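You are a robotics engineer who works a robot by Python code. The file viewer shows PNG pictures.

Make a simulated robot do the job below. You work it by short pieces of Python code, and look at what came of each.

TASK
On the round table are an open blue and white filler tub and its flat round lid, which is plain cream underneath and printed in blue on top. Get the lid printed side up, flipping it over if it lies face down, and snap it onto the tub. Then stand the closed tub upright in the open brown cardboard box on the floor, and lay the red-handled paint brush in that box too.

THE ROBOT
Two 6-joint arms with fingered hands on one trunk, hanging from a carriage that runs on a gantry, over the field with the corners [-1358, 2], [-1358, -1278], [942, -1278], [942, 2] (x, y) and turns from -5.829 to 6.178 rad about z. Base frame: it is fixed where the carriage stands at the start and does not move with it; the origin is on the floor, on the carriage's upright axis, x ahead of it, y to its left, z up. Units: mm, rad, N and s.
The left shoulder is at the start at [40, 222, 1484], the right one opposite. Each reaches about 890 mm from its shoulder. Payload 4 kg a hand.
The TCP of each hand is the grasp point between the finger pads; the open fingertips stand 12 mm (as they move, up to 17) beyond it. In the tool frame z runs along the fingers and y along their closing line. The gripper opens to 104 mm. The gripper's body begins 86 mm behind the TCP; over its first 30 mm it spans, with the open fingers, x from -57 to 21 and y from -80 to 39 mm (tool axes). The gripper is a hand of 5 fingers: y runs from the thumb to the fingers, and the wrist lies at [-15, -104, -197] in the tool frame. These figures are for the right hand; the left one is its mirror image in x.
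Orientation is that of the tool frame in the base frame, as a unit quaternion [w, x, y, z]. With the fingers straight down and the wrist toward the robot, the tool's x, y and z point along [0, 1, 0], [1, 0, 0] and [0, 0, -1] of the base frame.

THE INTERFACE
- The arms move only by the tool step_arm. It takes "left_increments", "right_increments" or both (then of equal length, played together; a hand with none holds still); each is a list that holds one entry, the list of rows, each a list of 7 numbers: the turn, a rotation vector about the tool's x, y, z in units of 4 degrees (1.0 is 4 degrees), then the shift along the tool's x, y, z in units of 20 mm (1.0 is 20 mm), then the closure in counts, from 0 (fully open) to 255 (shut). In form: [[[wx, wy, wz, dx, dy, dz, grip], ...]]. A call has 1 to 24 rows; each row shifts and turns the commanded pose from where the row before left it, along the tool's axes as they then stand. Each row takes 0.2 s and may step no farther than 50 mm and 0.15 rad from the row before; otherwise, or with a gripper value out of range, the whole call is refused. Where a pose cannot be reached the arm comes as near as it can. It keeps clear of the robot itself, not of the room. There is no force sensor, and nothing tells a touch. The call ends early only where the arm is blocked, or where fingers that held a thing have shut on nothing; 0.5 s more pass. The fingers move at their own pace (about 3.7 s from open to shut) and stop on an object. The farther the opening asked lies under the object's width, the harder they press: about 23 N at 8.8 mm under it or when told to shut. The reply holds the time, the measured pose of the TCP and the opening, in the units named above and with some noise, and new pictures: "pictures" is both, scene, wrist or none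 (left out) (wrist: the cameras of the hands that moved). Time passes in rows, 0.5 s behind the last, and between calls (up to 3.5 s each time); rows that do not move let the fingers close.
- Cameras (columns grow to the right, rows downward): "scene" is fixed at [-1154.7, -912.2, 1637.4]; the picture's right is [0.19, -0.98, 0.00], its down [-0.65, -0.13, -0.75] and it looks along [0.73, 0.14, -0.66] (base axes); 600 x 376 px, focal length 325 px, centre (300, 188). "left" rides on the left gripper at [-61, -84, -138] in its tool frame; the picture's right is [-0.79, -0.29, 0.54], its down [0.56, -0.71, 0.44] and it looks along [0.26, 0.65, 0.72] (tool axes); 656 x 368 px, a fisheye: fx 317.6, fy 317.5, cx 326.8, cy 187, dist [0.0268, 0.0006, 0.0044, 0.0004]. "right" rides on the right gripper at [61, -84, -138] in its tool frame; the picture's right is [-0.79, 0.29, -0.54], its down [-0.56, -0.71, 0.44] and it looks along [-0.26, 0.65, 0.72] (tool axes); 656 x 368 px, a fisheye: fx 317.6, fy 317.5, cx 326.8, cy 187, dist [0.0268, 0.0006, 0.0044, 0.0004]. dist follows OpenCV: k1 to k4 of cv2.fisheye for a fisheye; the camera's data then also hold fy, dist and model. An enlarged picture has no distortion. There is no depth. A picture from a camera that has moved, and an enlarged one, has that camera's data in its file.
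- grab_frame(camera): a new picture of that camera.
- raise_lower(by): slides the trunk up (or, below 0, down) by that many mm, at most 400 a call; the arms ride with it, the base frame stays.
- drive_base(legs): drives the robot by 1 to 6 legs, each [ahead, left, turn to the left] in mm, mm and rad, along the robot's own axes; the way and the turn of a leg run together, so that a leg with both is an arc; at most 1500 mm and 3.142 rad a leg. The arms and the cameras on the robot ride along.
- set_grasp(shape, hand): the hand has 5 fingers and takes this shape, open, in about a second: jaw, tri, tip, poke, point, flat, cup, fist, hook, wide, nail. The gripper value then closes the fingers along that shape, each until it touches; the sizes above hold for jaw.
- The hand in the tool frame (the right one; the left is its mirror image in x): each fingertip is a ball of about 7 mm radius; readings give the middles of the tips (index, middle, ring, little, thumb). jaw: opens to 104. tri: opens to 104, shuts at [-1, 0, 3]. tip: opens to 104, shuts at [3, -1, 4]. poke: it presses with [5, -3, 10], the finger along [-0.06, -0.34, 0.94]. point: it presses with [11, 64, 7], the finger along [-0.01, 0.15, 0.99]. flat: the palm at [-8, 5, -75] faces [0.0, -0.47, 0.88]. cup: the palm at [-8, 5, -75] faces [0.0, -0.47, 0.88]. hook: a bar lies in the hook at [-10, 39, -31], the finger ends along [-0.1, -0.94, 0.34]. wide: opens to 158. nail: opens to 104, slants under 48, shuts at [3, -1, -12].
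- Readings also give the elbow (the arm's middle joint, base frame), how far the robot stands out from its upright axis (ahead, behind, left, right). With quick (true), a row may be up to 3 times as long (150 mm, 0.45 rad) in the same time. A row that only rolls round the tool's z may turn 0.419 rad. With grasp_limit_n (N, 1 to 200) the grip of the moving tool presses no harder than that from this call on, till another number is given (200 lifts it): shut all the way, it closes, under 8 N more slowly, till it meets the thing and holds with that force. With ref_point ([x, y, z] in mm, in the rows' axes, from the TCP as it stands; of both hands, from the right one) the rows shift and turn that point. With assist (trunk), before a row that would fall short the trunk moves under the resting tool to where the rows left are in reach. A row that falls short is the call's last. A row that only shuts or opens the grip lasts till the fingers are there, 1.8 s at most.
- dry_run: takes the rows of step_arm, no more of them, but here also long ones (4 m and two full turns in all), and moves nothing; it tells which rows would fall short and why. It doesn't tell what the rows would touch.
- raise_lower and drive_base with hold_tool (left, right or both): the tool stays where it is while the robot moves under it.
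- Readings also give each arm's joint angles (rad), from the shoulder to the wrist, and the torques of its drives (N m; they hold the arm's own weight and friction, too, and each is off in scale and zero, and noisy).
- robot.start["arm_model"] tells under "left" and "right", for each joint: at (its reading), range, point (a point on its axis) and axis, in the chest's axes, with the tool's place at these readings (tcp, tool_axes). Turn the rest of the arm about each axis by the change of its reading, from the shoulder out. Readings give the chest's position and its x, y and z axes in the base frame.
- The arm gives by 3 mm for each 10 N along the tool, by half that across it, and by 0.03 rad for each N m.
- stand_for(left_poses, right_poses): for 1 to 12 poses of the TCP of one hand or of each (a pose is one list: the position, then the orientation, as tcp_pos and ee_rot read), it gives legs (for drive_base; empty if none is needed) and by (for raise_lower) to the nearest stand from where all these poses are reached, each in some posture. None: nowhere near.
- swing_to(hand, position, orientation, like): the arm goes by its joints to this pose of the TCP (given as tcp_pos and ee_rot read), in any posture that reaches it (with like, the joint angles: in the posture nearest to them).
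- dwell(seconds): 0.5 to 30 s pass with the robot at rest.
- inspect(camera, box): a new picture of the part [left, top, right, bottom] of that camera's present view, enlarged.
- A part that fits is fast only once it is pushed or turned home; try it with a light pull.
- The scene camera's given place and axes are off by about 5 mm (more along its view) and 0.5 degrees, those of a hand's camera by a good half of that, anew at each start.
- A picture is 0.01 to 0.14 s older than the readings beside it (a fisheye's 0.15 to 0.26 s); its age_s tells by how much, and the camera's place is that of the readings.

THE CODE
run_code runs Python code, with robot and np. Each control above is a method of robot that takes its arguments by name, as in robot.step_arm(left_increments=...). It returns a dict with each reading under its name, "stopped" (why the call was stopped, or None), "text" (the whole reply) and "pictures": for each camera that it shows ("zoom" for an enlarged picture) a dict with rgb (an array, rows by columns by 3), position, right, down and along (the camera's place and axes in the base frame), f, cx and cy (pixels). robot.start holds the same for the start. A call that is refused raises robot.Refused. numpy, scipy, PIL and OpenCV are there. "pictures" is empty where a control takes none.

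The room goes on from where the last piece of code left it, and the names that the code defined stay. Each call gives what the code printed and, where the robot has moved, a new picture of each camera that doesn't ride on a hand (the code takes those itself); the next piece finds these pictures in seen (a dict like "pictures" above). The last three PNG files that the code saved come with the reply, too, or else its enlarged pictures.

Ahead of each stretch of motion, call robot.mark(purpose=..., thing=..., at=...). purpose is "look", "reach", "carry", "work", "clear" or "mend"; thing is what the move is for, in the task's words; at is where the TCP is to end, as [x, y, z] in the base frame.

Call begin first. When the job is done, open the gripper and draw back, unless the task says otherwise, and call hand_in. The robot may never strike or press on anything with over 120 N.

Request:
begin()

```text
The code runs in /workdir/runs/start0.
time_s: 0.0
left_tcp_pos: [381.3, 356.6, 1067.9]
left_ee_rot: [0.0, 0.707, 0.707, -0.001]
left_opening: 103.5
left_shape: jaw
left_fingertips: [[-11.0, 57.7, 2.7], [10.0, 59.2, 3.5], [30.6, 59.0, 0.4], [54.4, 54.3, -17.5], [0.0, -58.6, 2.0]]
left_joint angles: [-0.36, 0.585, 0.0, 2.272, 0.321, -1.206, 0.391]
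left_joint torques: [3.24, 6.86, 0.23, 6.51, -1.04, 0.91, -0.01]
left_elbow: [-31.8, 414.0, 1206.9]
right_tcp_pos: [624.8, -17.9, 980.8]
right_ee_rot: [0.0, 0.707, 0.707, -0.001]
right_opening: 103.7
right_shape: jaw
right_fingertips: [[11.0, 57.9, 3.0], [-10.3, 58.1, 4.2], [-31.3, 59.5, -0.1], [-55.0, 55.3, -18.5], [0.6, -58.8, 2.2]]
right_joint angles: [0.482, -0.258, 0.0, 1.108, 2.829, 0.962, -3.002]
right_joint torques: [17.11, -7.34, -0.51, 7.95, 0.72, -0.78, -0.29]
right_elbow: [219.9, -133.7, 1201.6]
trunk travel left (down, up): [-737.0, 63.0]
robot x, y, heading: [1.1, -3.6, -0.0]
stands out: [701.0, 104.0, 488.0, 291.0]
chest position: [-0.1, -1.5, 1483.5]
chest axes: [[1.0, 0.0, 0.0], [0.0, 1.0, 0.0], [0.0, 0.0, 1.0]]
at 0 s; pictures: scene
```

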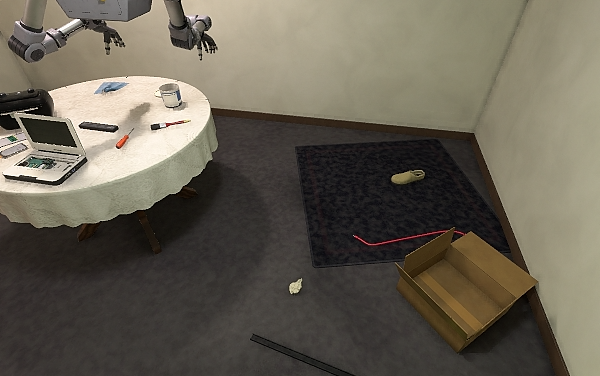

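```python
import json
from PIL import Image
print({k:v for k,v in robot.start.items() if k not in ('pictures','text')})
print({k:(v if k!='rgb' else v.shape) for k,v in robot.start['pictures']['scene'].items()})
def sv(p,name,s=1):
    im=Image.fromarray(p['rgb'].astype('uint8'))
    if s!=1: im=im.resize((int(im.width*s),int(im.height*s)),Image.LANCZOS)
    im.save(name)
z0=robot.inspect(camera='scene',box=[80,60,230,160])['pictures']['zoom']
print({k:(v if k!='rgb' else v.shape) for k,v in z0.items()})
sv(z0,'z0.png')
L0=robot.grab_frame(camera='left')['pictures']['left']
R0=robot.grab_frame(camera='right')['pictures']['right']
print({k:(v if k!='rgb' else v.shape) for k,v in L0.items()})
sv(L0,'L0.png',2);sv(R0,'R0.png',2)
```

```text
{'stopped': None, 'time_s': 0.0, 'left_tcp_pos': [381.3, 356.6, 1067.9], 'left_ee_rot': [0.0, 0.707, 0.707, -0.001], 'left_opening': 103.5, 'left_shape': 'jaw', 'left_fingertips': [[-11.0, 57.7, 2.7], [10.0, 59.2, 3.5], [30.6, 59.0, 0.4], [54.4, 54.3, -17.5], [0.0, -58.6, 2.0]], 'left_joint angles': [-0.36, 0.585, 0.0, 2.272, 0.321, -1.206, 0.391], 'left_joint torques': [3.24, 6.86, 0.23, 6.51, -1.04, 0.91, -0.01], 'left_elbow': [-31.8, 414.0, 1206.9], 'right_tcp_pos': [624.8, -17.9, 980.8], 'right_ee_rot': [0.0, 0.707, 0.707, -0.001], 'right_opening': 103.7, 'right_shape': 'jaw', 'right_fingertips': [[11.0, 57.9, 3.0], [-10.3, 58.1, 4.2], [-31.3, 59.5, -0.1], [-55.0, 55.3, -18.5], [0.6, -58.8, 2.2]], 'right_joint angles': [0.482, -0.258, 0.0, 1.108, 2.829, 0.962, -3.002], 'right_joint torques': [17.11, -7.34, -0.51, 7.95, 0.72, -0.78, -0.29], 'right_elbow': [219.9, -133.7, 1201.6], 'trunk travel left (down, up)': [-737.0, 63.0], 'robot x, y, heading': [1.1, -3.6, -0.0], 'stands out': [701.0, 104.0, 488.0, 291.0], 'chest position': [-0.1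, -1.5, 1483.5], 'chest axes': [[1.0, 0.0, 0.0], [0.0, 1.0, 0.0], [0.0, 0.0, 1.0]], 'arm_model': {'left': {'at': [-0.36041, 0.58416, 0.0, 2.27242, 0.32132, -1.20567, 0.39095], 'range': [[-1.15192, 2.96706], [-0.40143, 2.56563], [0.0, 0.0], [0.03491, 2.51327], [-2.86234, 2.86234], [-2.00713, 2.00713], [-3.00197, 3.00197]], 'point': [[40.0, 152.3, 0.0], [40.0, 223.0, 0.0], [9.6, 279.9, -80.6], [-32.9, 412.8, -279.3], [68.0, 390.3, -281.0], [277.0, 373.4, -217.4], [310.1, 373.4, -261.3]], 'axis': [[0.0, -1.0, 0.0], [0.9358, 0.0, -0.3526], [0.0, 0.0, 0.0], [-0.1945, -0.8342, -0.5161], [-0.9046, 0.356, -0.2345], [-0.3044, -0.9245, -0.2294], [-0.6018, 0.0, 0.7986]], 'slides': [False, False, False, False, False, False, False], 'tcp': [381.5, 358.4, -414.7], 'tool_axes': [[0.0, 1.0, 0.0], [1.0, 0.0, 0.0], [0.0, 0.0, -1.0]]}, 'right': {'at': [0.48171, -0.25813, 0.0, 1.10776, 2.82935, 0.96168, -3.00214], 'range': [[-1.15192, 2.96706], [-0.40143, 2.56563], [0.0, 0.0], [0.03491, 2.51327], [-2.86234, 2.86234], [-2.00713, 2.00713], [-3.00197, 3.00197]], 'point': [[40.0, -152.4, 0.0], [40.0, -223.0, 0.0], [86.2, -196.6, -88.4], [221.0, -135.1, -280.8], [319.3, -116.9, -307.1], [520.9, -31.0, -305.7], [554.0, -31.0, -349.6]], 'axis': [[0.0, -1.0, 0.0], [-0.8862, 0.0, -0.4634], [0.0, 0.0, 0.0], [0.1183, -0.9669, -0.2263], [0.993, 0.114, 0.0319], [-0.1111, 0.9903, -0.0838], [0.6018, -0.0001, -0.7986]], 'slides': [False, False, False, False, False, False, False], 'tcp': [625.3, -16.0, -502.9], 'tool_axes': [[0.0, 1.0, -0.0001], [1.0, 0.0, 0.0], [0.0, -0.0001, -1.0]]}}}
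{'position': array([-1154.7,  -912.2,  1637.4]), 'right': array([ 0.1891, -0.982 ,  0.    ]), 'down': array([-0.6513, -0.1254, -0.7484]), 'along': array([ 0.7349,  0.1415, -0.6632]), 'f': 324.8, 'cx': 300.0, 'cy': 188.0, 'age_s': 0.023, 'rgb': (376, 600, 3)}
{'position': array([-1154.7,  -912.2,  1637.4]), 'right': array([ 0.1891, -0.982 ,  0.    ]), 'down': array([-0.6513, -0.1254, -0.7484]), 'along': array([ 0.7349,  0.1415, -0.6632]), 'f': 1221.4, 'cx': 845.2, 'cy': 481.3, 'age_s': 0.023, 'rgb': (376, 600, 3)}
{'position': array([ 298. ,  296.6, 1206.7]), 'right': array([-0.2891, -0.7884, -0.5429]), 'down': array([-0.7063,  0.5585, -0.4348]), 'along': array([ 0.6461,  0.2578, -0.7184]), 'f': 317.6, 'cx': 326.8, 'cy': 187.0, 'fy': 317.5, 'dist': array([0.0268, 0.0006, 0.0044, 0.0004]), 'model': 'fisheye', 'age_s': 0.228, 'rgb': (368, 656, 3)}
at 0 s; pictures: z0.png, L0.png, R0.png
```

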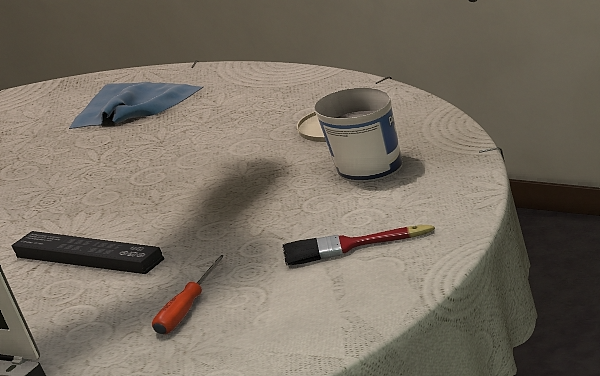

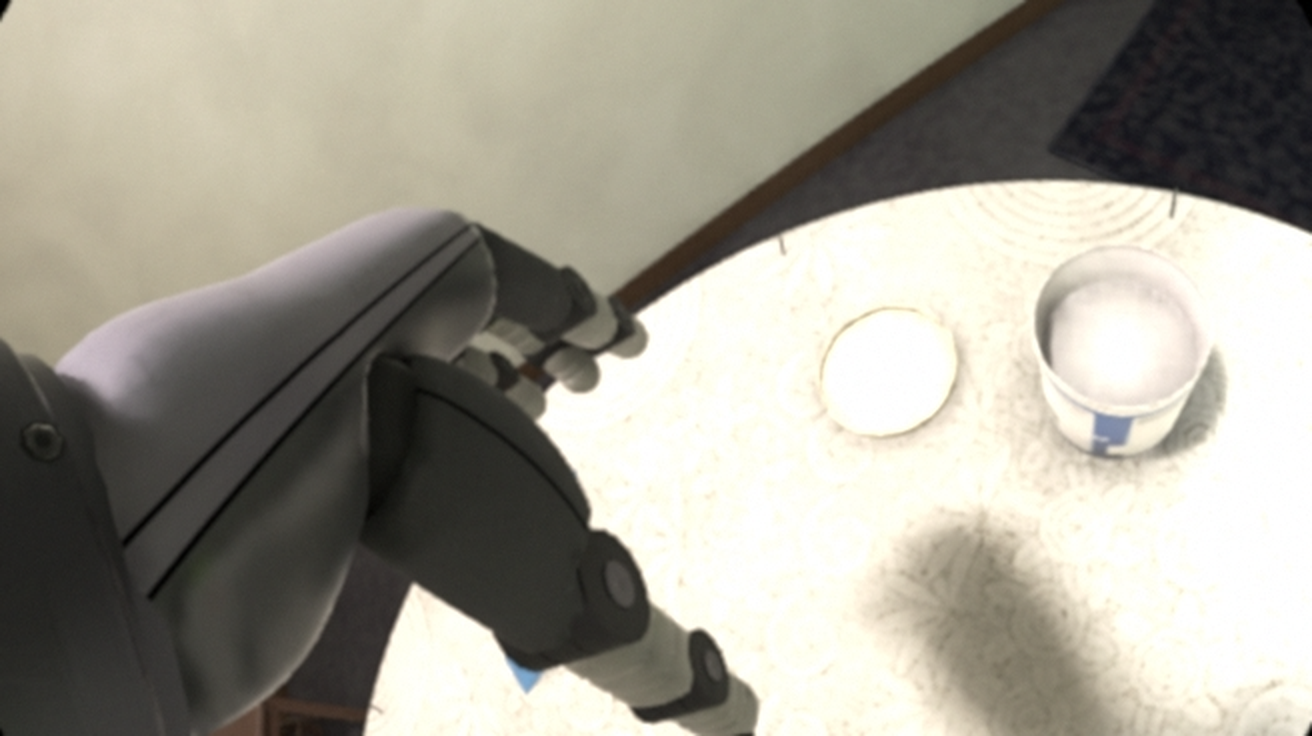

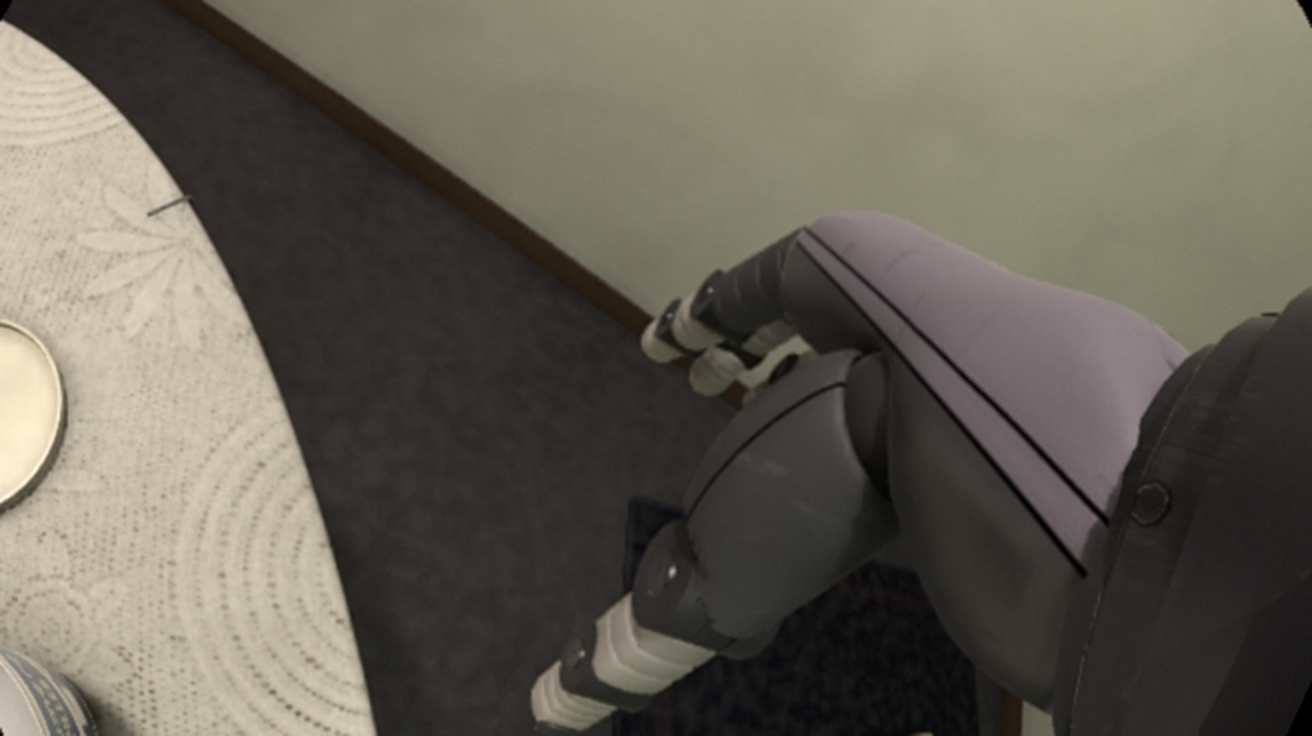

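```python
import cv2
from scipy.spatial.transform import Rotation as Rot
from scipy.optimize import least_squares
np.set_printoptions(precision=3,suppress=True,linewidth=160)
def ray(p,u,v):
    if p.get('model')=='fisheye':
        K=np.array([[p['f'],0,p['cx']],[0,p['fy'],p['cy']],[0,0,1.]])
        xd=(u-p['cx'])/p['f']; yd=(v-p['cy'])/p['fy']
        td=np.hypot(xd,yd); t=td
        k=p['dist']
        for i in range(20):
            t=td/(1+k[0]*t**2+k[1]*t**4+k[2]*t**6+k[3]*t**8)
        s=np.sin(t)/max(td,1e-9)
        d=p['right']*xd*s+p['down']*yd*s+p['along']*np.cos(t)
    else:
        d=p['right']*(u-p['cx'])/p['f']+p['down']*(v-p['cy'])/p.get('fy',p['f'])+p['along']
    return np.array(p['position'],float), d/np.linalg.norm(d)
def proj(p,X):
    X=np.atleast_2d(np.array(X,float))-p['position']
    x=X@p['right'];y=X@p['down'];z=X@p['along']
    if p.get('model')=='fisheye':
        r=np.hypot(x,y);t=np.arctan2(r,z);k=p['dist']
        td=t*(1+k[0]*t**2+k[1]*t**4+k[2]*t**6+k[3]*t**8)
        return np.c_[p['cx']+p['f']*td*x/np.maximum(r,1e-9),p['cy']+p['fy']*td*y/np.maximum(r,1e-9)]
    return np.c_[p['cx']+p['f']*x/z,p['cy']+p.get('fy',p['f'])*y/z]
def onz(p,u,v,z):
    o,d=ray(p,u,v);return o+d*(z-o[2])/d[2]
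def tri(obs):
    A=np.zeros((3,3));b=np.zeros(3);rs=[]
    for p,u,v in obs:
        o,d=ray(p,u,v);M=np.eye(3)-np.outer(d,d);A+=M;b+=M@o;rs.append((o,M))
    X=np.linalg.solve(A,b)
    return X,[np.linalg.norm(M@(X-o)) for o,M in rs]
def zoom(cam,box,name=None,s=2):
    z=robot.inspect(camera=cam,box=box)['pictures']['zoom']
    if name: sv(z,name,s)
    return z
zs=zoom('scene',[140,72,200,112],'zs.png')
zl=zoom('left',[390,110,630,245],'zl.png')
zr=zoom('right',[0,140,120,368],'zr.png')
for z in (zs,zl,zr): print({k:(v if k!='rgb' else v.shape) for k,v in z.items()})
```

```text
{'position': array([-1154.7,  -912.2,  1637.4]), 'right': array([ 0.189, -0.982,  0.   ]), 'down': array([-0.651, -0.125, -0.748]), 'along': array([ 0.735,  0.141, -0.663]), 'f': 3053.4, 'cx': 1522.0, 'cy': 1090.4, 'age_s': 0.023, 'rgb': (376, 600, 3)}
{'position': array([ 298. ,  296.6, 1206.7]), 'right': array([-0.289, -0.788, -0.543]), 'down': array([-0.706,  0.558, -0.435]), 'along': array([ 0.646,  0.258, -0.718]), 'f': 558.1, 'cx': -112.6, 'cy': 352.8, 'age_s': 0.228, 'rgb': (656, 656, 3)}
{'position': array([ 542. ,   44.6, 1118.1]), 'right': array([ 0.288, -0.787,  0.545]), 'down': array([-0.706, -0.559, -0.434]), 'along': array([ 0.646, -0.26 , -0.718]), 'f': 276.8, 'cx': 593.5, 'cy': 62.2, 'age_s': 0.194, 'rgb': (656, 656, 3)}
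at 0 s; pictures: zs.png, zl.png, zr.png
```

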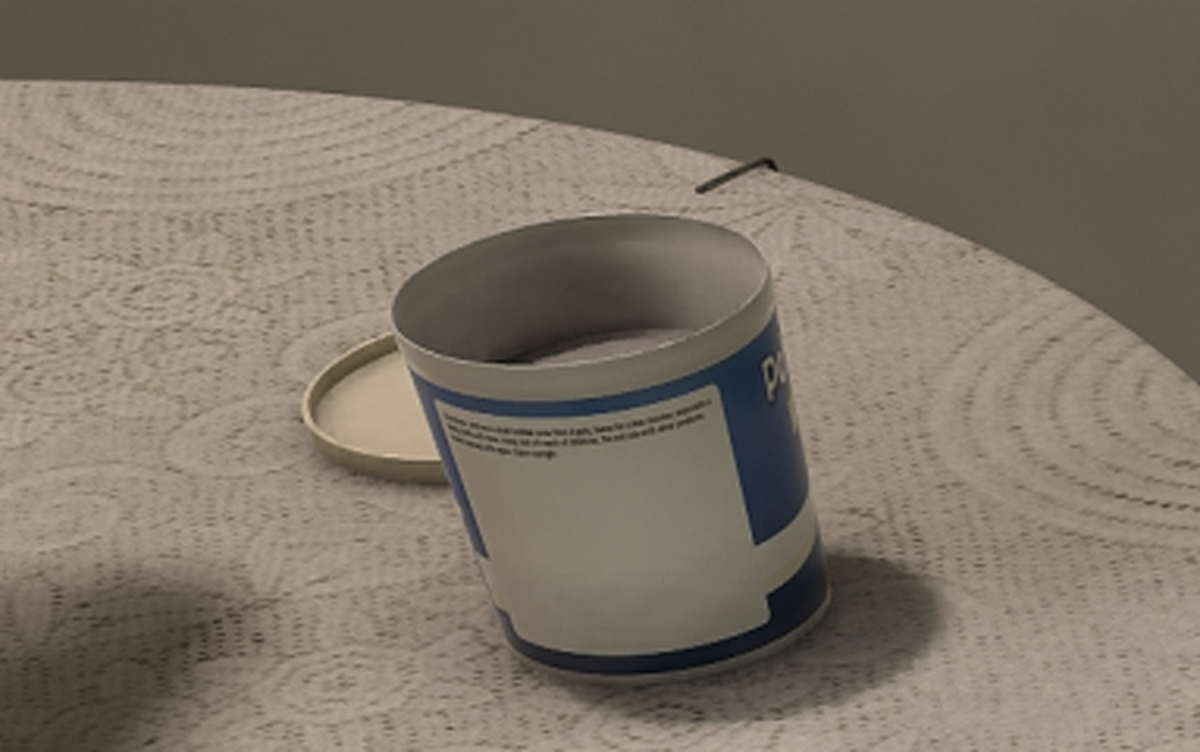

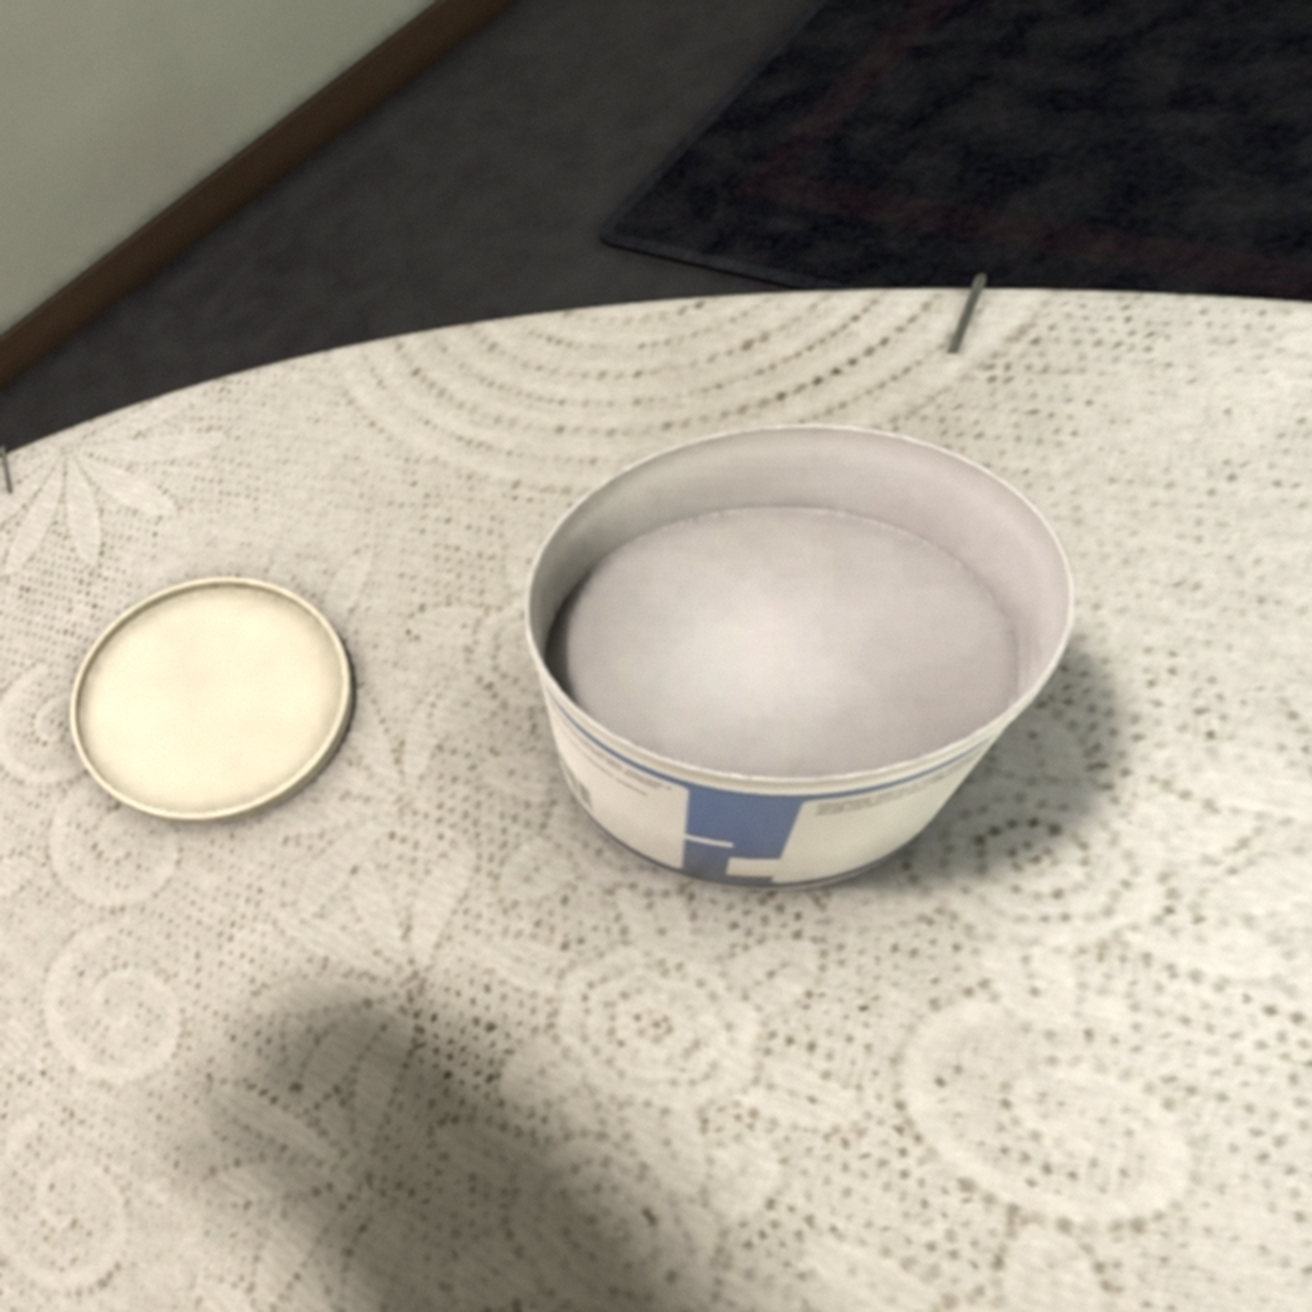

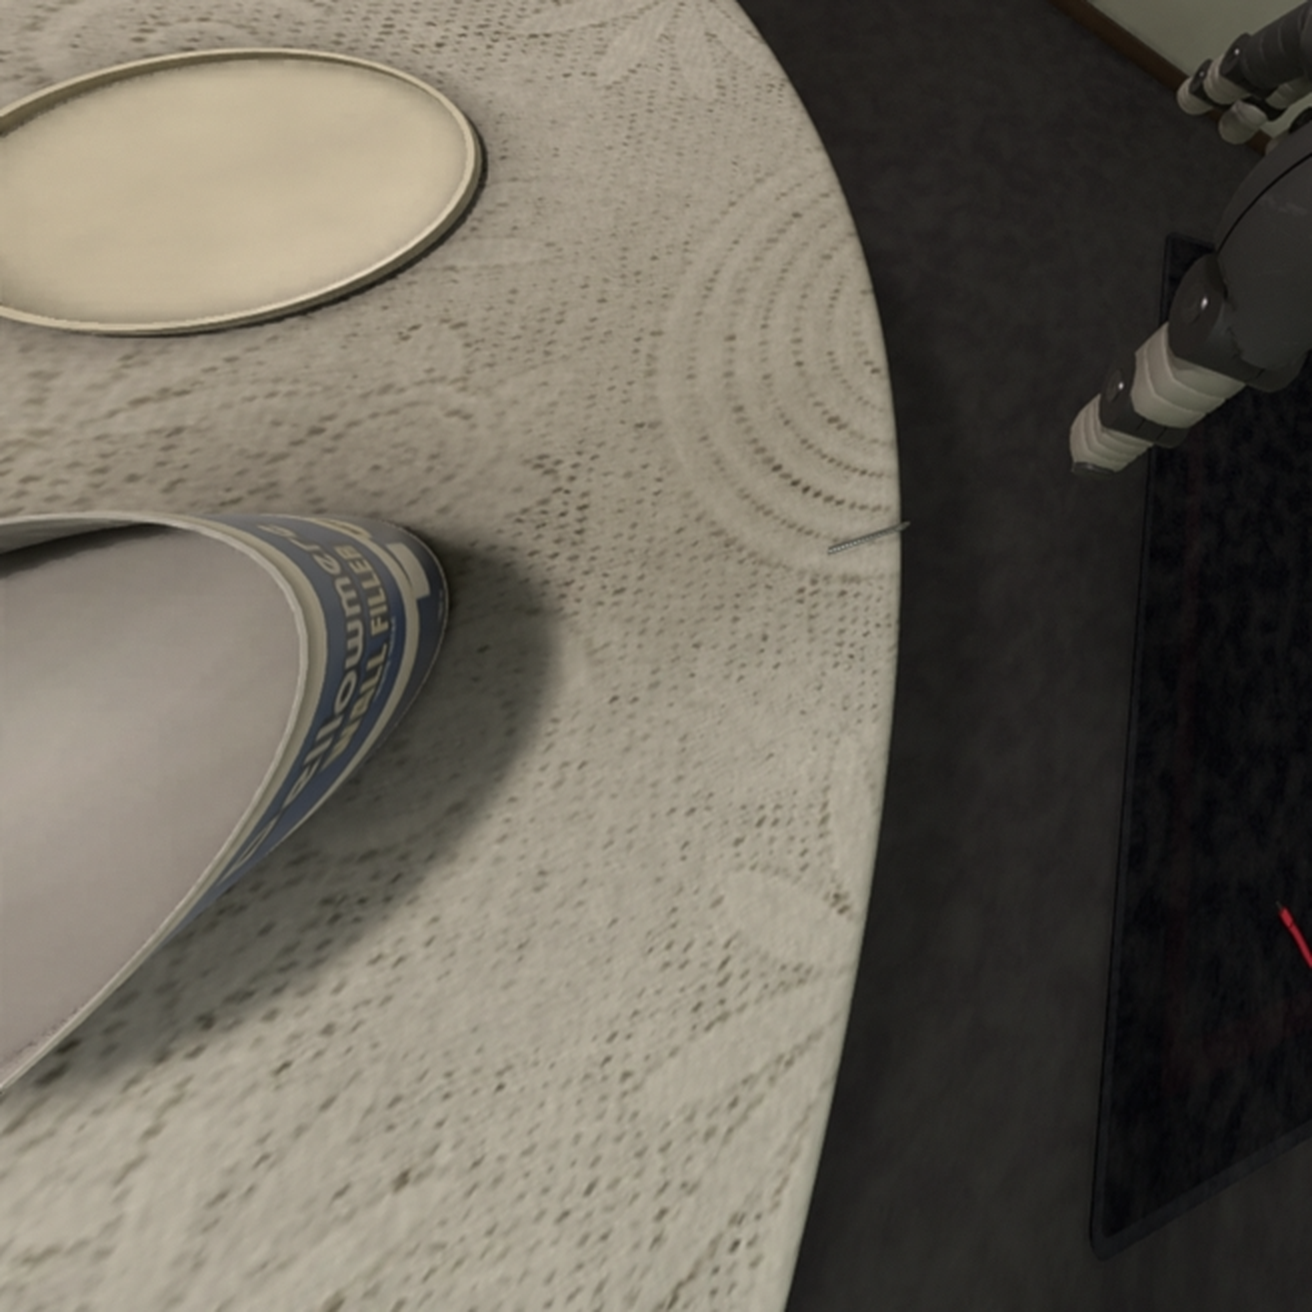

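```python
def h(u,v,s=2): return (u/s,v/s)
print(tri([(zs,*h(698,191)),(zl,*h(10,491)),(R0,*h(149,214))]))
print(tri([(zl,*h(10,491)),(R0,*h(149,214))]))
print(tri([(z0,479,152),(zl,*h(953,351)),(zr,*h(829,551))]))
print(tri([(zl,*h(953,351)),(zr,*h(829,551))]))
print('rug corner',tri([(zl,*h(601,238)),(zr,*h(1168,235))]), onz(robot.start['pictures']['scene'],295.5,146.5,5))
def fitc(obs,x0,zfix=None):
    def res(x):
        r=[]
        z=x[2] if zfix is None else zfix
        for p,pts in obs:
            for u,v in pts:
                P=onz(p,u,v,z); r.append(np.hypot(P[0]-x[0],P[1]-x[1])-x[3])
        return np.array(r)
    s=least_squares(res,x0);return s.x,np.round(res(s.x),1)
def H(l,s=2): return [h(u,v,s) for u,v in l]
tub_l=H([(527,610),(545,545),(620,473),(700,441),(810,424),(900,435),(1000,477),(1060,545),(1074,600),(1050,675),(980,735),(900,767),(790,780),(700,770),(620,740),(560,690)])
tub_r=H([(0,520),(100,513),(200,527),(270,570),(304,640),(295,720),(255,810),(190,905),(100,1000),(0,1088)])
tub_s=H([(391,312),(410,277),(480,240),(560,220),(640,214),(720,224),(768,262),(750,305),(680,340),(600,360),(520,366),(440,356)])
lid_l=H([(71,710),(90,650),(150,597),(225,577),(290,592),(335,630),(351,685),(335,745),(270,802),(195,820),(120,800),(82,760)])
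lid_r=H([(0,120),(100,75),(260,48),(380,62),(450,100),(478,155),(455,215),(380,272),(260,316),(140,333),(50,328),(0,316)])
lid_s=H([(303,408),(315,380),(350,350),(390,334),(315,432),(360,453),(430,462)])
for o in ([(zl,tub_l),(zr,tub_r)],[(zl,tub_l),(zs,tub_s)],[(zl,tub_l),(zr,tub_r),(zs,tub_s)]): print('tub',*fitc(o,[450,100,850,55]))
for o in ([(zl,lid_l),(zr,lid_r)],[(zl,lid_l),(zr,lid_r),(zs,lid_s)]): print('lid',*fitc(o,[600,200,760,55]))
```

```text
(array([738.924, 290.468, 736.485]), [np.float64(9.064583114148263), np.float64(9.085135138650708), np.float64(2.373692591033634)])
(array([737.086, 285.256, 745.4  ]), [np.float64(3.8866025484601114), np.float64(3.88660254846023)])
(array([518.641,  -0.955, 741.191]), [np.float64(9.833307963531919), np.float64(7.578637400200439), np.float64(3.2229086562583498)])
(array([520.795,  -1.926, 750.444]), [np.float64(1.3731752887760904), np.float64(1.3731752887760342)])
rug corner (array([1191.299, -398.76 ,   48.353]), [np.float64(6.894268096781239), np.float64(6.894268096781289)]) [1190.743 -420.021    5.   ]
tub [437.41  143.154 853.587  55.119] [ 0.9  0.8  0.7  0.1  0.7  0.1 -0.4 -1.1 -0.9 -0.4 -0.3 -0.1 -0.1  0.4  0.7  0.4 -1.6 -1.2 -0.9 -0.9 -0.3  0.3  0.8  1.4  0.9  0.2]
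tub [437.526 142.951 842.894  55.797] [  1.    3.4   6.1   6.7   7.7   6.7   4.9   2.2   0.7  -1.1  -3.1  -4.2  -5.   -4.6  -3.6  -2.3   8.1   6.4   1.1  -3.8  -8.  -10.5 -10.6  -6.4  -3.4   0.4
   3.8   7.3]
tub [436.151 143.235 843.516  55.212] [ 2.3  4.9  7.7  8.2  9.   7.7  5.5  2.3  0.5 -1.6 -3.7 -4.8 -5.4 -4.7 -3.3 -1.6 -0.1 -0.7 -1.6 -2.7 -2.7 -2.3 -1.4 -0.4 -0.4 -0.4  7.6  5.8  0.7 -3.9 -7.6
 -9.5 -9.  -4.8 -2.1  1.3  4.3  7.3]
lid [563.802 270.2   750.98   59.081] [ 3.5  4.3  3.3  1.8 -0.8 -1.9 -2.7 -2.  -1.8 -0.6  1.1  2.6 -3.1 -3.6 -3.1 -2.7 -2.9 -1.5  0.5  1.4  1.9  2.3  2.2  1.9]
lid [564.932 273.401 742.912  61.155] [ 1.5  4.9  6.3  5.9  3.   0.4 -2.5 -4.3 -6.7 -6.7 -4.5 -1.5 -2.1 -2.8 -3.1 -3.7 -4.9 -4.  -2.1 -1.   0.2  1.3  1.7  1.7  5.2  3.3  1.6 -2.1  5.9  5.1  3.8]
at 0 s; pictures: none, as the robot has not moved
```

```python
S0=robot.start['pictures']['scene']
zb=zoom('scene',[370,215,560,365],'zb.png')
zbr=zoom('scene',[140,105,200,145],'zbr.png')
zh=zoom('scene',[0,0,230,100],'zh.png')
```

```text
at 0 s; pictures: zb.png, zbr.png, zh.png
```

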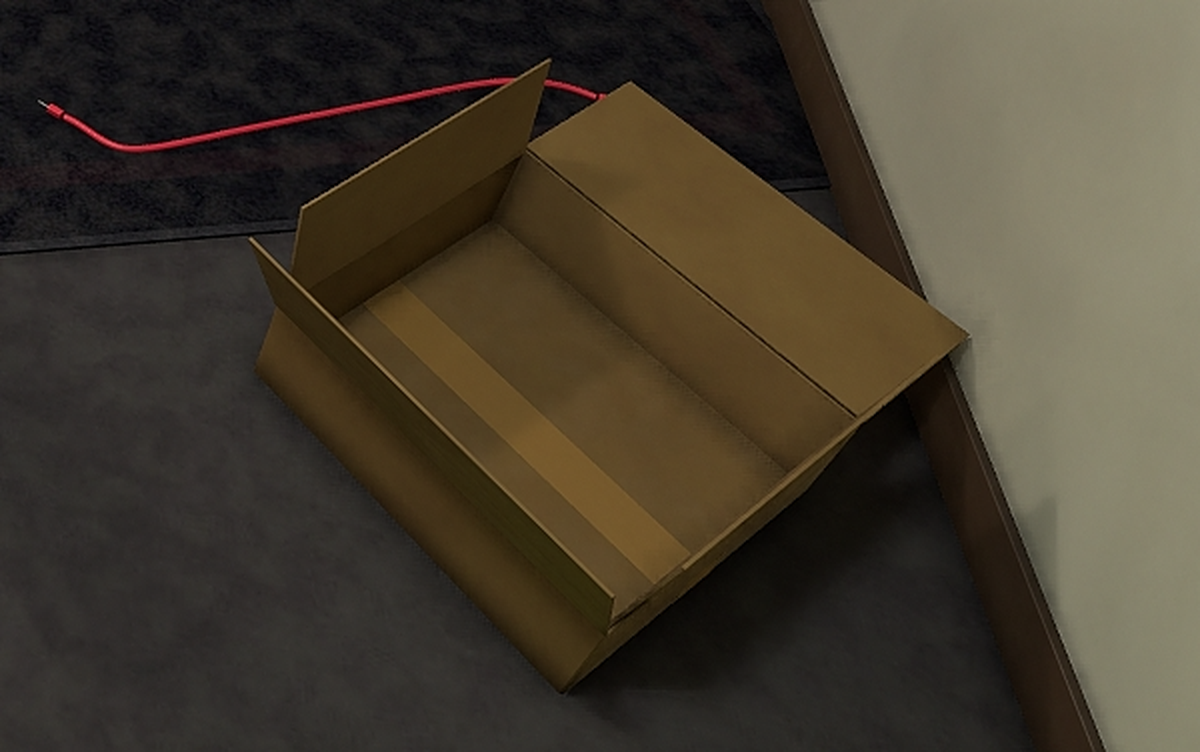

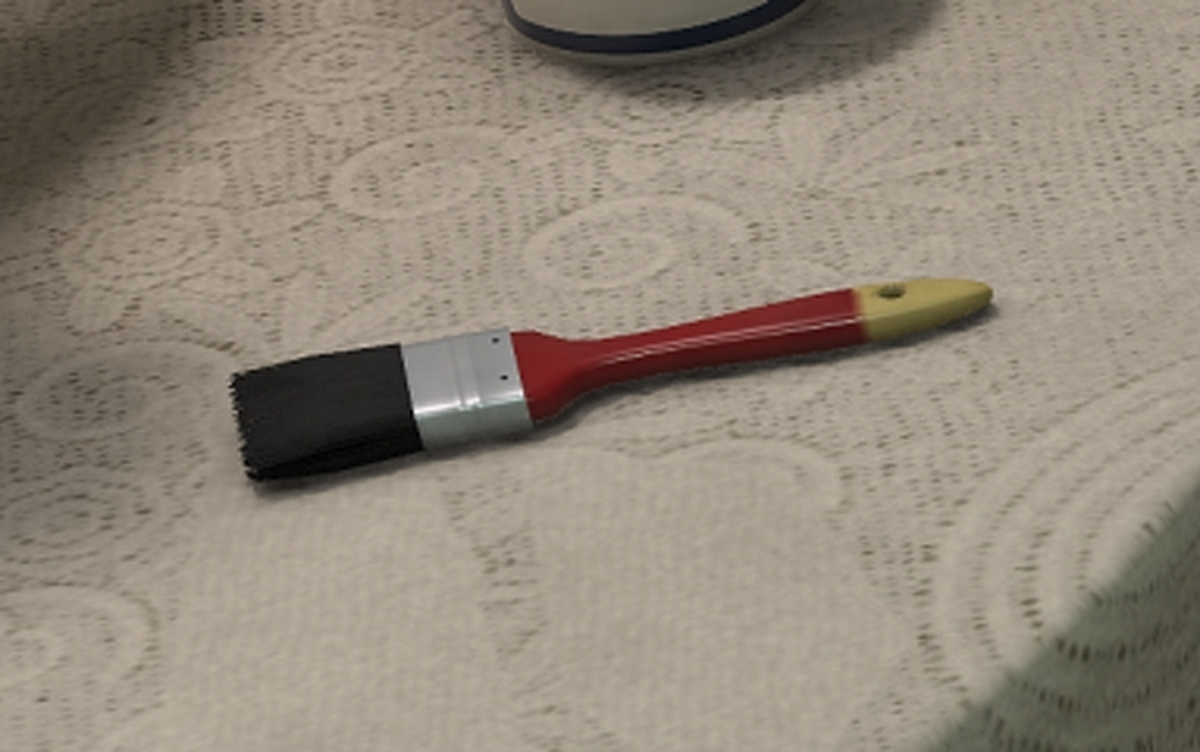

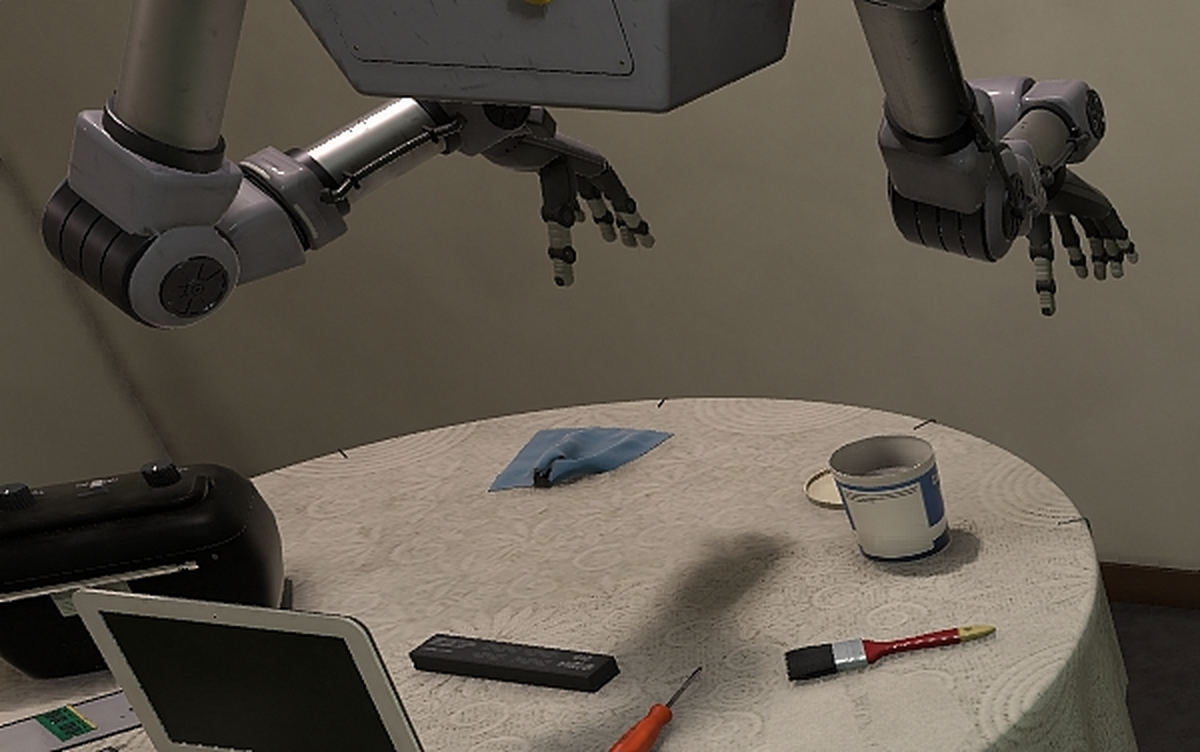

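```python
AM=robot.start['arm_model']
def q2R(q): return Rot.from_quat([q[1],q[2],q[3],q[0]]).as_matrix()
def R2q(R):
    q=Rot.from_matrix(R).as_quat();return [float(q[3]),float(q[0]),float(q[1]),float(q[2])]
def rotax(a,t):
    a=np.array(a,float);a/=np.linalg.norm(a)
    K=np.array([[0,-a[2],a[1]],[a[2],0,-a[0]],[-a[1],a[0],0]])
    return np.eye(3)+np.sin(t)*K+(1-np.cos(t))*K@K
def fk(hand,q,full=False):
    m=AM[hand];R=np.eye(3);t=np.zeros(3);pts=[];axs=[]
    for i in range(7):
        p=np.array(m['point'][i]);a=np.array(m['axis'][i])
        pts.append(R@p+t);axs.append(R@a)
        if np.linalg.norm(a)<.5: continue
        Ri=rotax(a,q[i]-m['at'][i]);ti=p-Ri@p
        t=R@ti+t;R=R@Ri
    P=R@np.array(m['tcp'])+t;RR=R@np.array(m['tool_axes']).T
    return (P,RR,np.array(pts),np.array(axs)) if full else (P,RR)
IDX=[0,1,3,4,5,6]
LO=np.array(AM['left']['range'])[:,0];HI=np.array(AM['left']['range'])[:,1]
def logR(R): return cv2.Rodrigues(R)[0].ravel()
def ik(hand,P,R,q0,it=60,clip=True):
    q=np.array(q0,float)
    for k in range(it):
        p,r,pts,axs=fk(hand,q,True)
        e=np.r_[(P-p)/300,logR(R@r.T)]
        if np.linalg.norm(e)<4e-4: return q,0.
        J=np.array([np.r_[np.cross(axs[i],p-pts[i])/300,axs[i]] for i in IDX]).T
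        dq=J.T@np.linalg.solve(J@J.T+(1e-4+0.01*e@e)*np.eye(6),e)
        n=np.abs(dq).max()
        if n>.5:dq*=.5/n
        q[IDX]+=dq
        if clip:q=np.clip(q,LO,HI)
    return q,np.linalg.norm(e)
rng=np.random.default_rng(0)
def ikall(hand,P,R,n=20):
    out=[]
    for k in range(n):
        q,e=ik(hand,P,R,LO+(HI-LO)*rng.random(7),40)
        if e==0 and not any(np.abs(q-o).max()<.05 for o in out): out.append(q)
    return out
def marg(q): return np.minimum(q-LO,HI-q)[IDX].min()
ST=robot.start
def tips(st,hand): return np.array(st[hand+'_tcp_pos'])+np.array(st[hand+'_fingertips'])@q2R(st[hand+'_ee_rot']).T
zhl=zoom('scene',[88,25,138,57],None);zhr=zoom('scene',[183,32,233,64],None)
def draw(p,name,pts=(),curves=(),s=2):
    im=cv2.resize(p['rgb'].astype('uint8'),None,fx=s,fy=s,interpolation=cv2.INTER_CUBIC)
    for P in pts:
        for u,v in proj(p,P): cv2.drawMarker(im,(int(round(u*s)),int(round(v*s))),(255,0,0),cv2.MARKER_CROSS,10,1)
    for C in curves:
        uv=proj(p,C)*s
        cv2.polylines(im,[np.round(uv*8).astype(np.int32)],False,(0,255,0),1,cv2.LINE_AA,3)
    Image.fromarray(im).save(name)
draw(zhl,'a.png',[tips(ST,'left')]);draw(zhr,'b.png',[tips(ST,'right')])
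print(proj(zhl,tips(ST,'left'))*2,proj(zhr,tips(ST,'right'))*2)
for hand in AM: print(fk(hand,np.zeros(7),True))
```

```text
[[871.005 441.657]
 [792.441 437.543]
 [704.988 418.05 ]
 [567.68  335.398]
 [506.905 609.861]] [[604.299 412.798]
 [685.525 422.873]
 [763.797 408.62 ]
 [834.778 343.729]
 [451.057 576.172]]
(array([   4.844,  270.564, -873.474]), array([[-0.   ,  0.799, -0.602],
       [ 1.   ,  0.   , -0.   ],
       [-0.   , -0.602, -0.799]]), array([[  40.   ,  152.3  ,    0.   ],
       [  40.   ,  223.   ,    0.   ],
       [  39.979,  222.957, -103.238],
       [  70.285,  223.01 , -344.136],
       [  40.092,  222.99 , -443.022],
       [  40.101,  285.572, -653.01 ],
       [  40.121,  285.576, -707.99 ]]), array([[ 0., -1.,  0.],
       [ 1.,  0.,  0.],
       [ 0.,  0.,  0.],
       [-0., -1., -0.],
       [-0., -0.,  1.],
       [ 0., -1.,  0.],
       [-0.,  0.,  1.]]))
(array([   4.854, -270.467, -873.313]), array([[ 0.   ,  0.799, -0.602],
       [ 1.   , -0.   ,  0.   ],
       [ 0.   , -0.602, -0.799]]), array([[  40.   , -152.4  ,    0.   ],
       [  40.   , -223.   ,    0.   ],
       [  39.988, -222.937, -103.179],
       [  70.311, -222.943, -344.118],
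       [  40.064, -222.918, -442.966],
       [  40.148, -285.479, -652.989],
       [  40.142, -285.484, -707.969]]), array([[ 0., -1.,  0.],
       [-1.,  0., -0.],
       [ 0.,  0.,  0.],
       [-0., -1., -0.],
       [ 0.,  0., -1.],
       [ 0., -1.,  0.],
       [ 0., -0., -1.]]))
at 0 s; pictures: a.png, b.png
```

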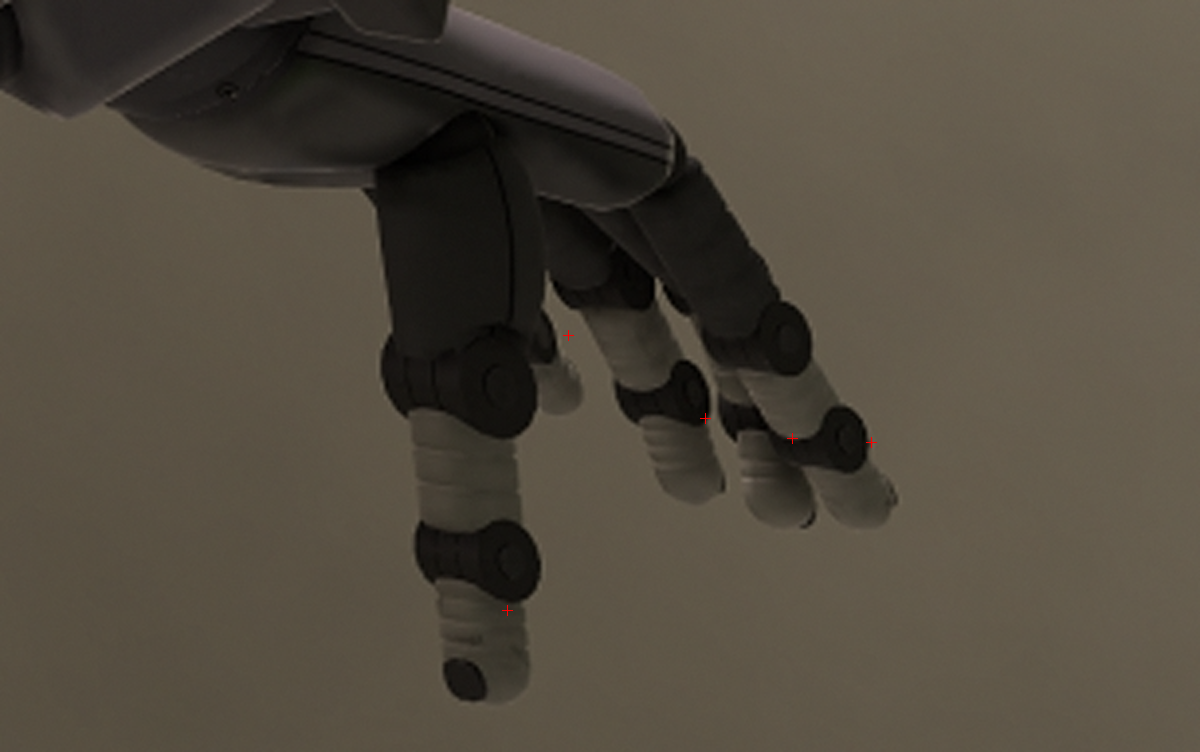

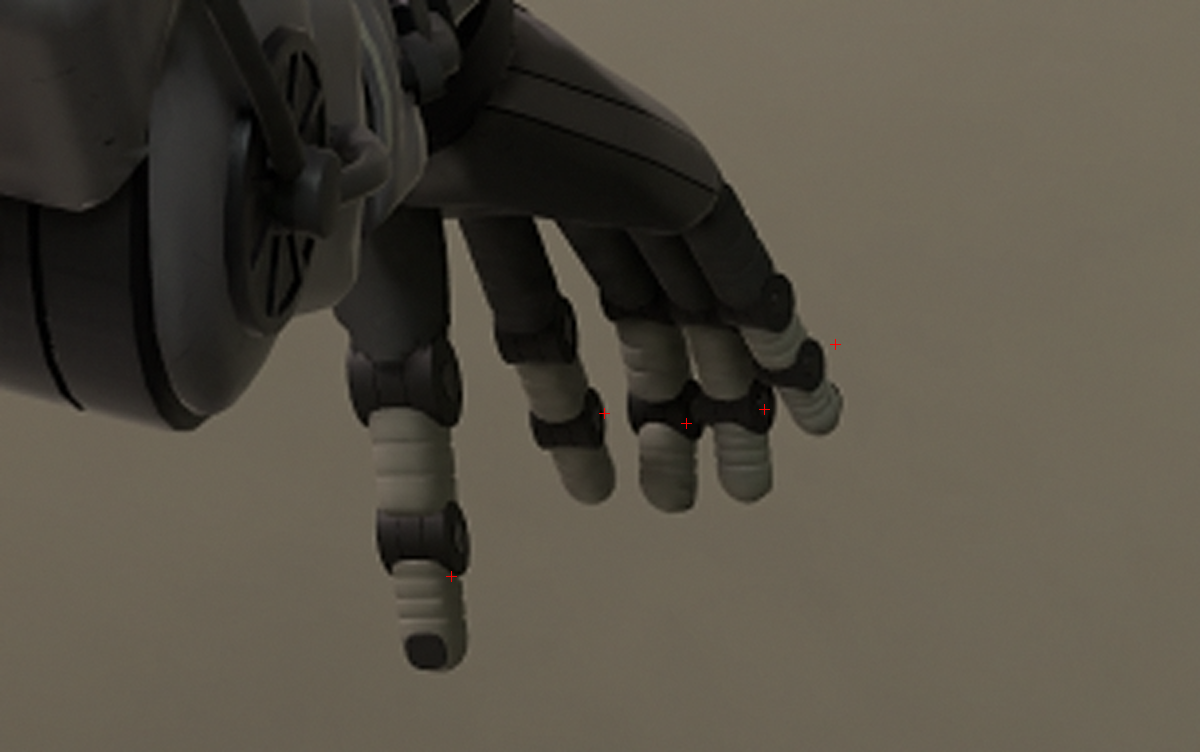

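```python
zfl=zoom('left',[230,130,430,368],None);zfr=zoom('right',[226,130,426,368],None)
def circ(c,r,n=(0,0,1),N=73):
    n=np.array(n,float);n/=np.linalg.norm(n);a=np.cross(n,[1,0,0] if abs(n[0])<.9 else [0,1,0]);a/=np.linalg.norm(a);b=np.cross(n,a)
    t=np.linspace(0,2*np.pi,N)[:,None];return np.array(c)+r*(np.cos(t)*a+np.sin(t)*b)
def balls(p,T,r=7): return [circ(t,r,t-p['position']) for t in T]
draw(zfl,'a.png',[tips(ST,'left')],balls(zfl,tips(ST,'left')));draw(zfr,'b.png',[tips(ST,'right')],balls(zfr,tips(ST,'right')))
print(proj(zfl,tips(ST,'left'))*2,proj(zfr,tips(ST,'right'))*2)
```

```text
[[ 617.073  210.085]
 [ 496.995  293.247]
 [ 370.395  367.426]
 [ 153.28   437.672]
 [ 893.051 1194.391]] [[ 695.743  217.377]
 [ 813.583  309.837]
 [ 950.821  373.715]
 [1172.946  439.739]
 [ 420.84  1213.361]]
at 0 s; pictures: a.png, b.png
```

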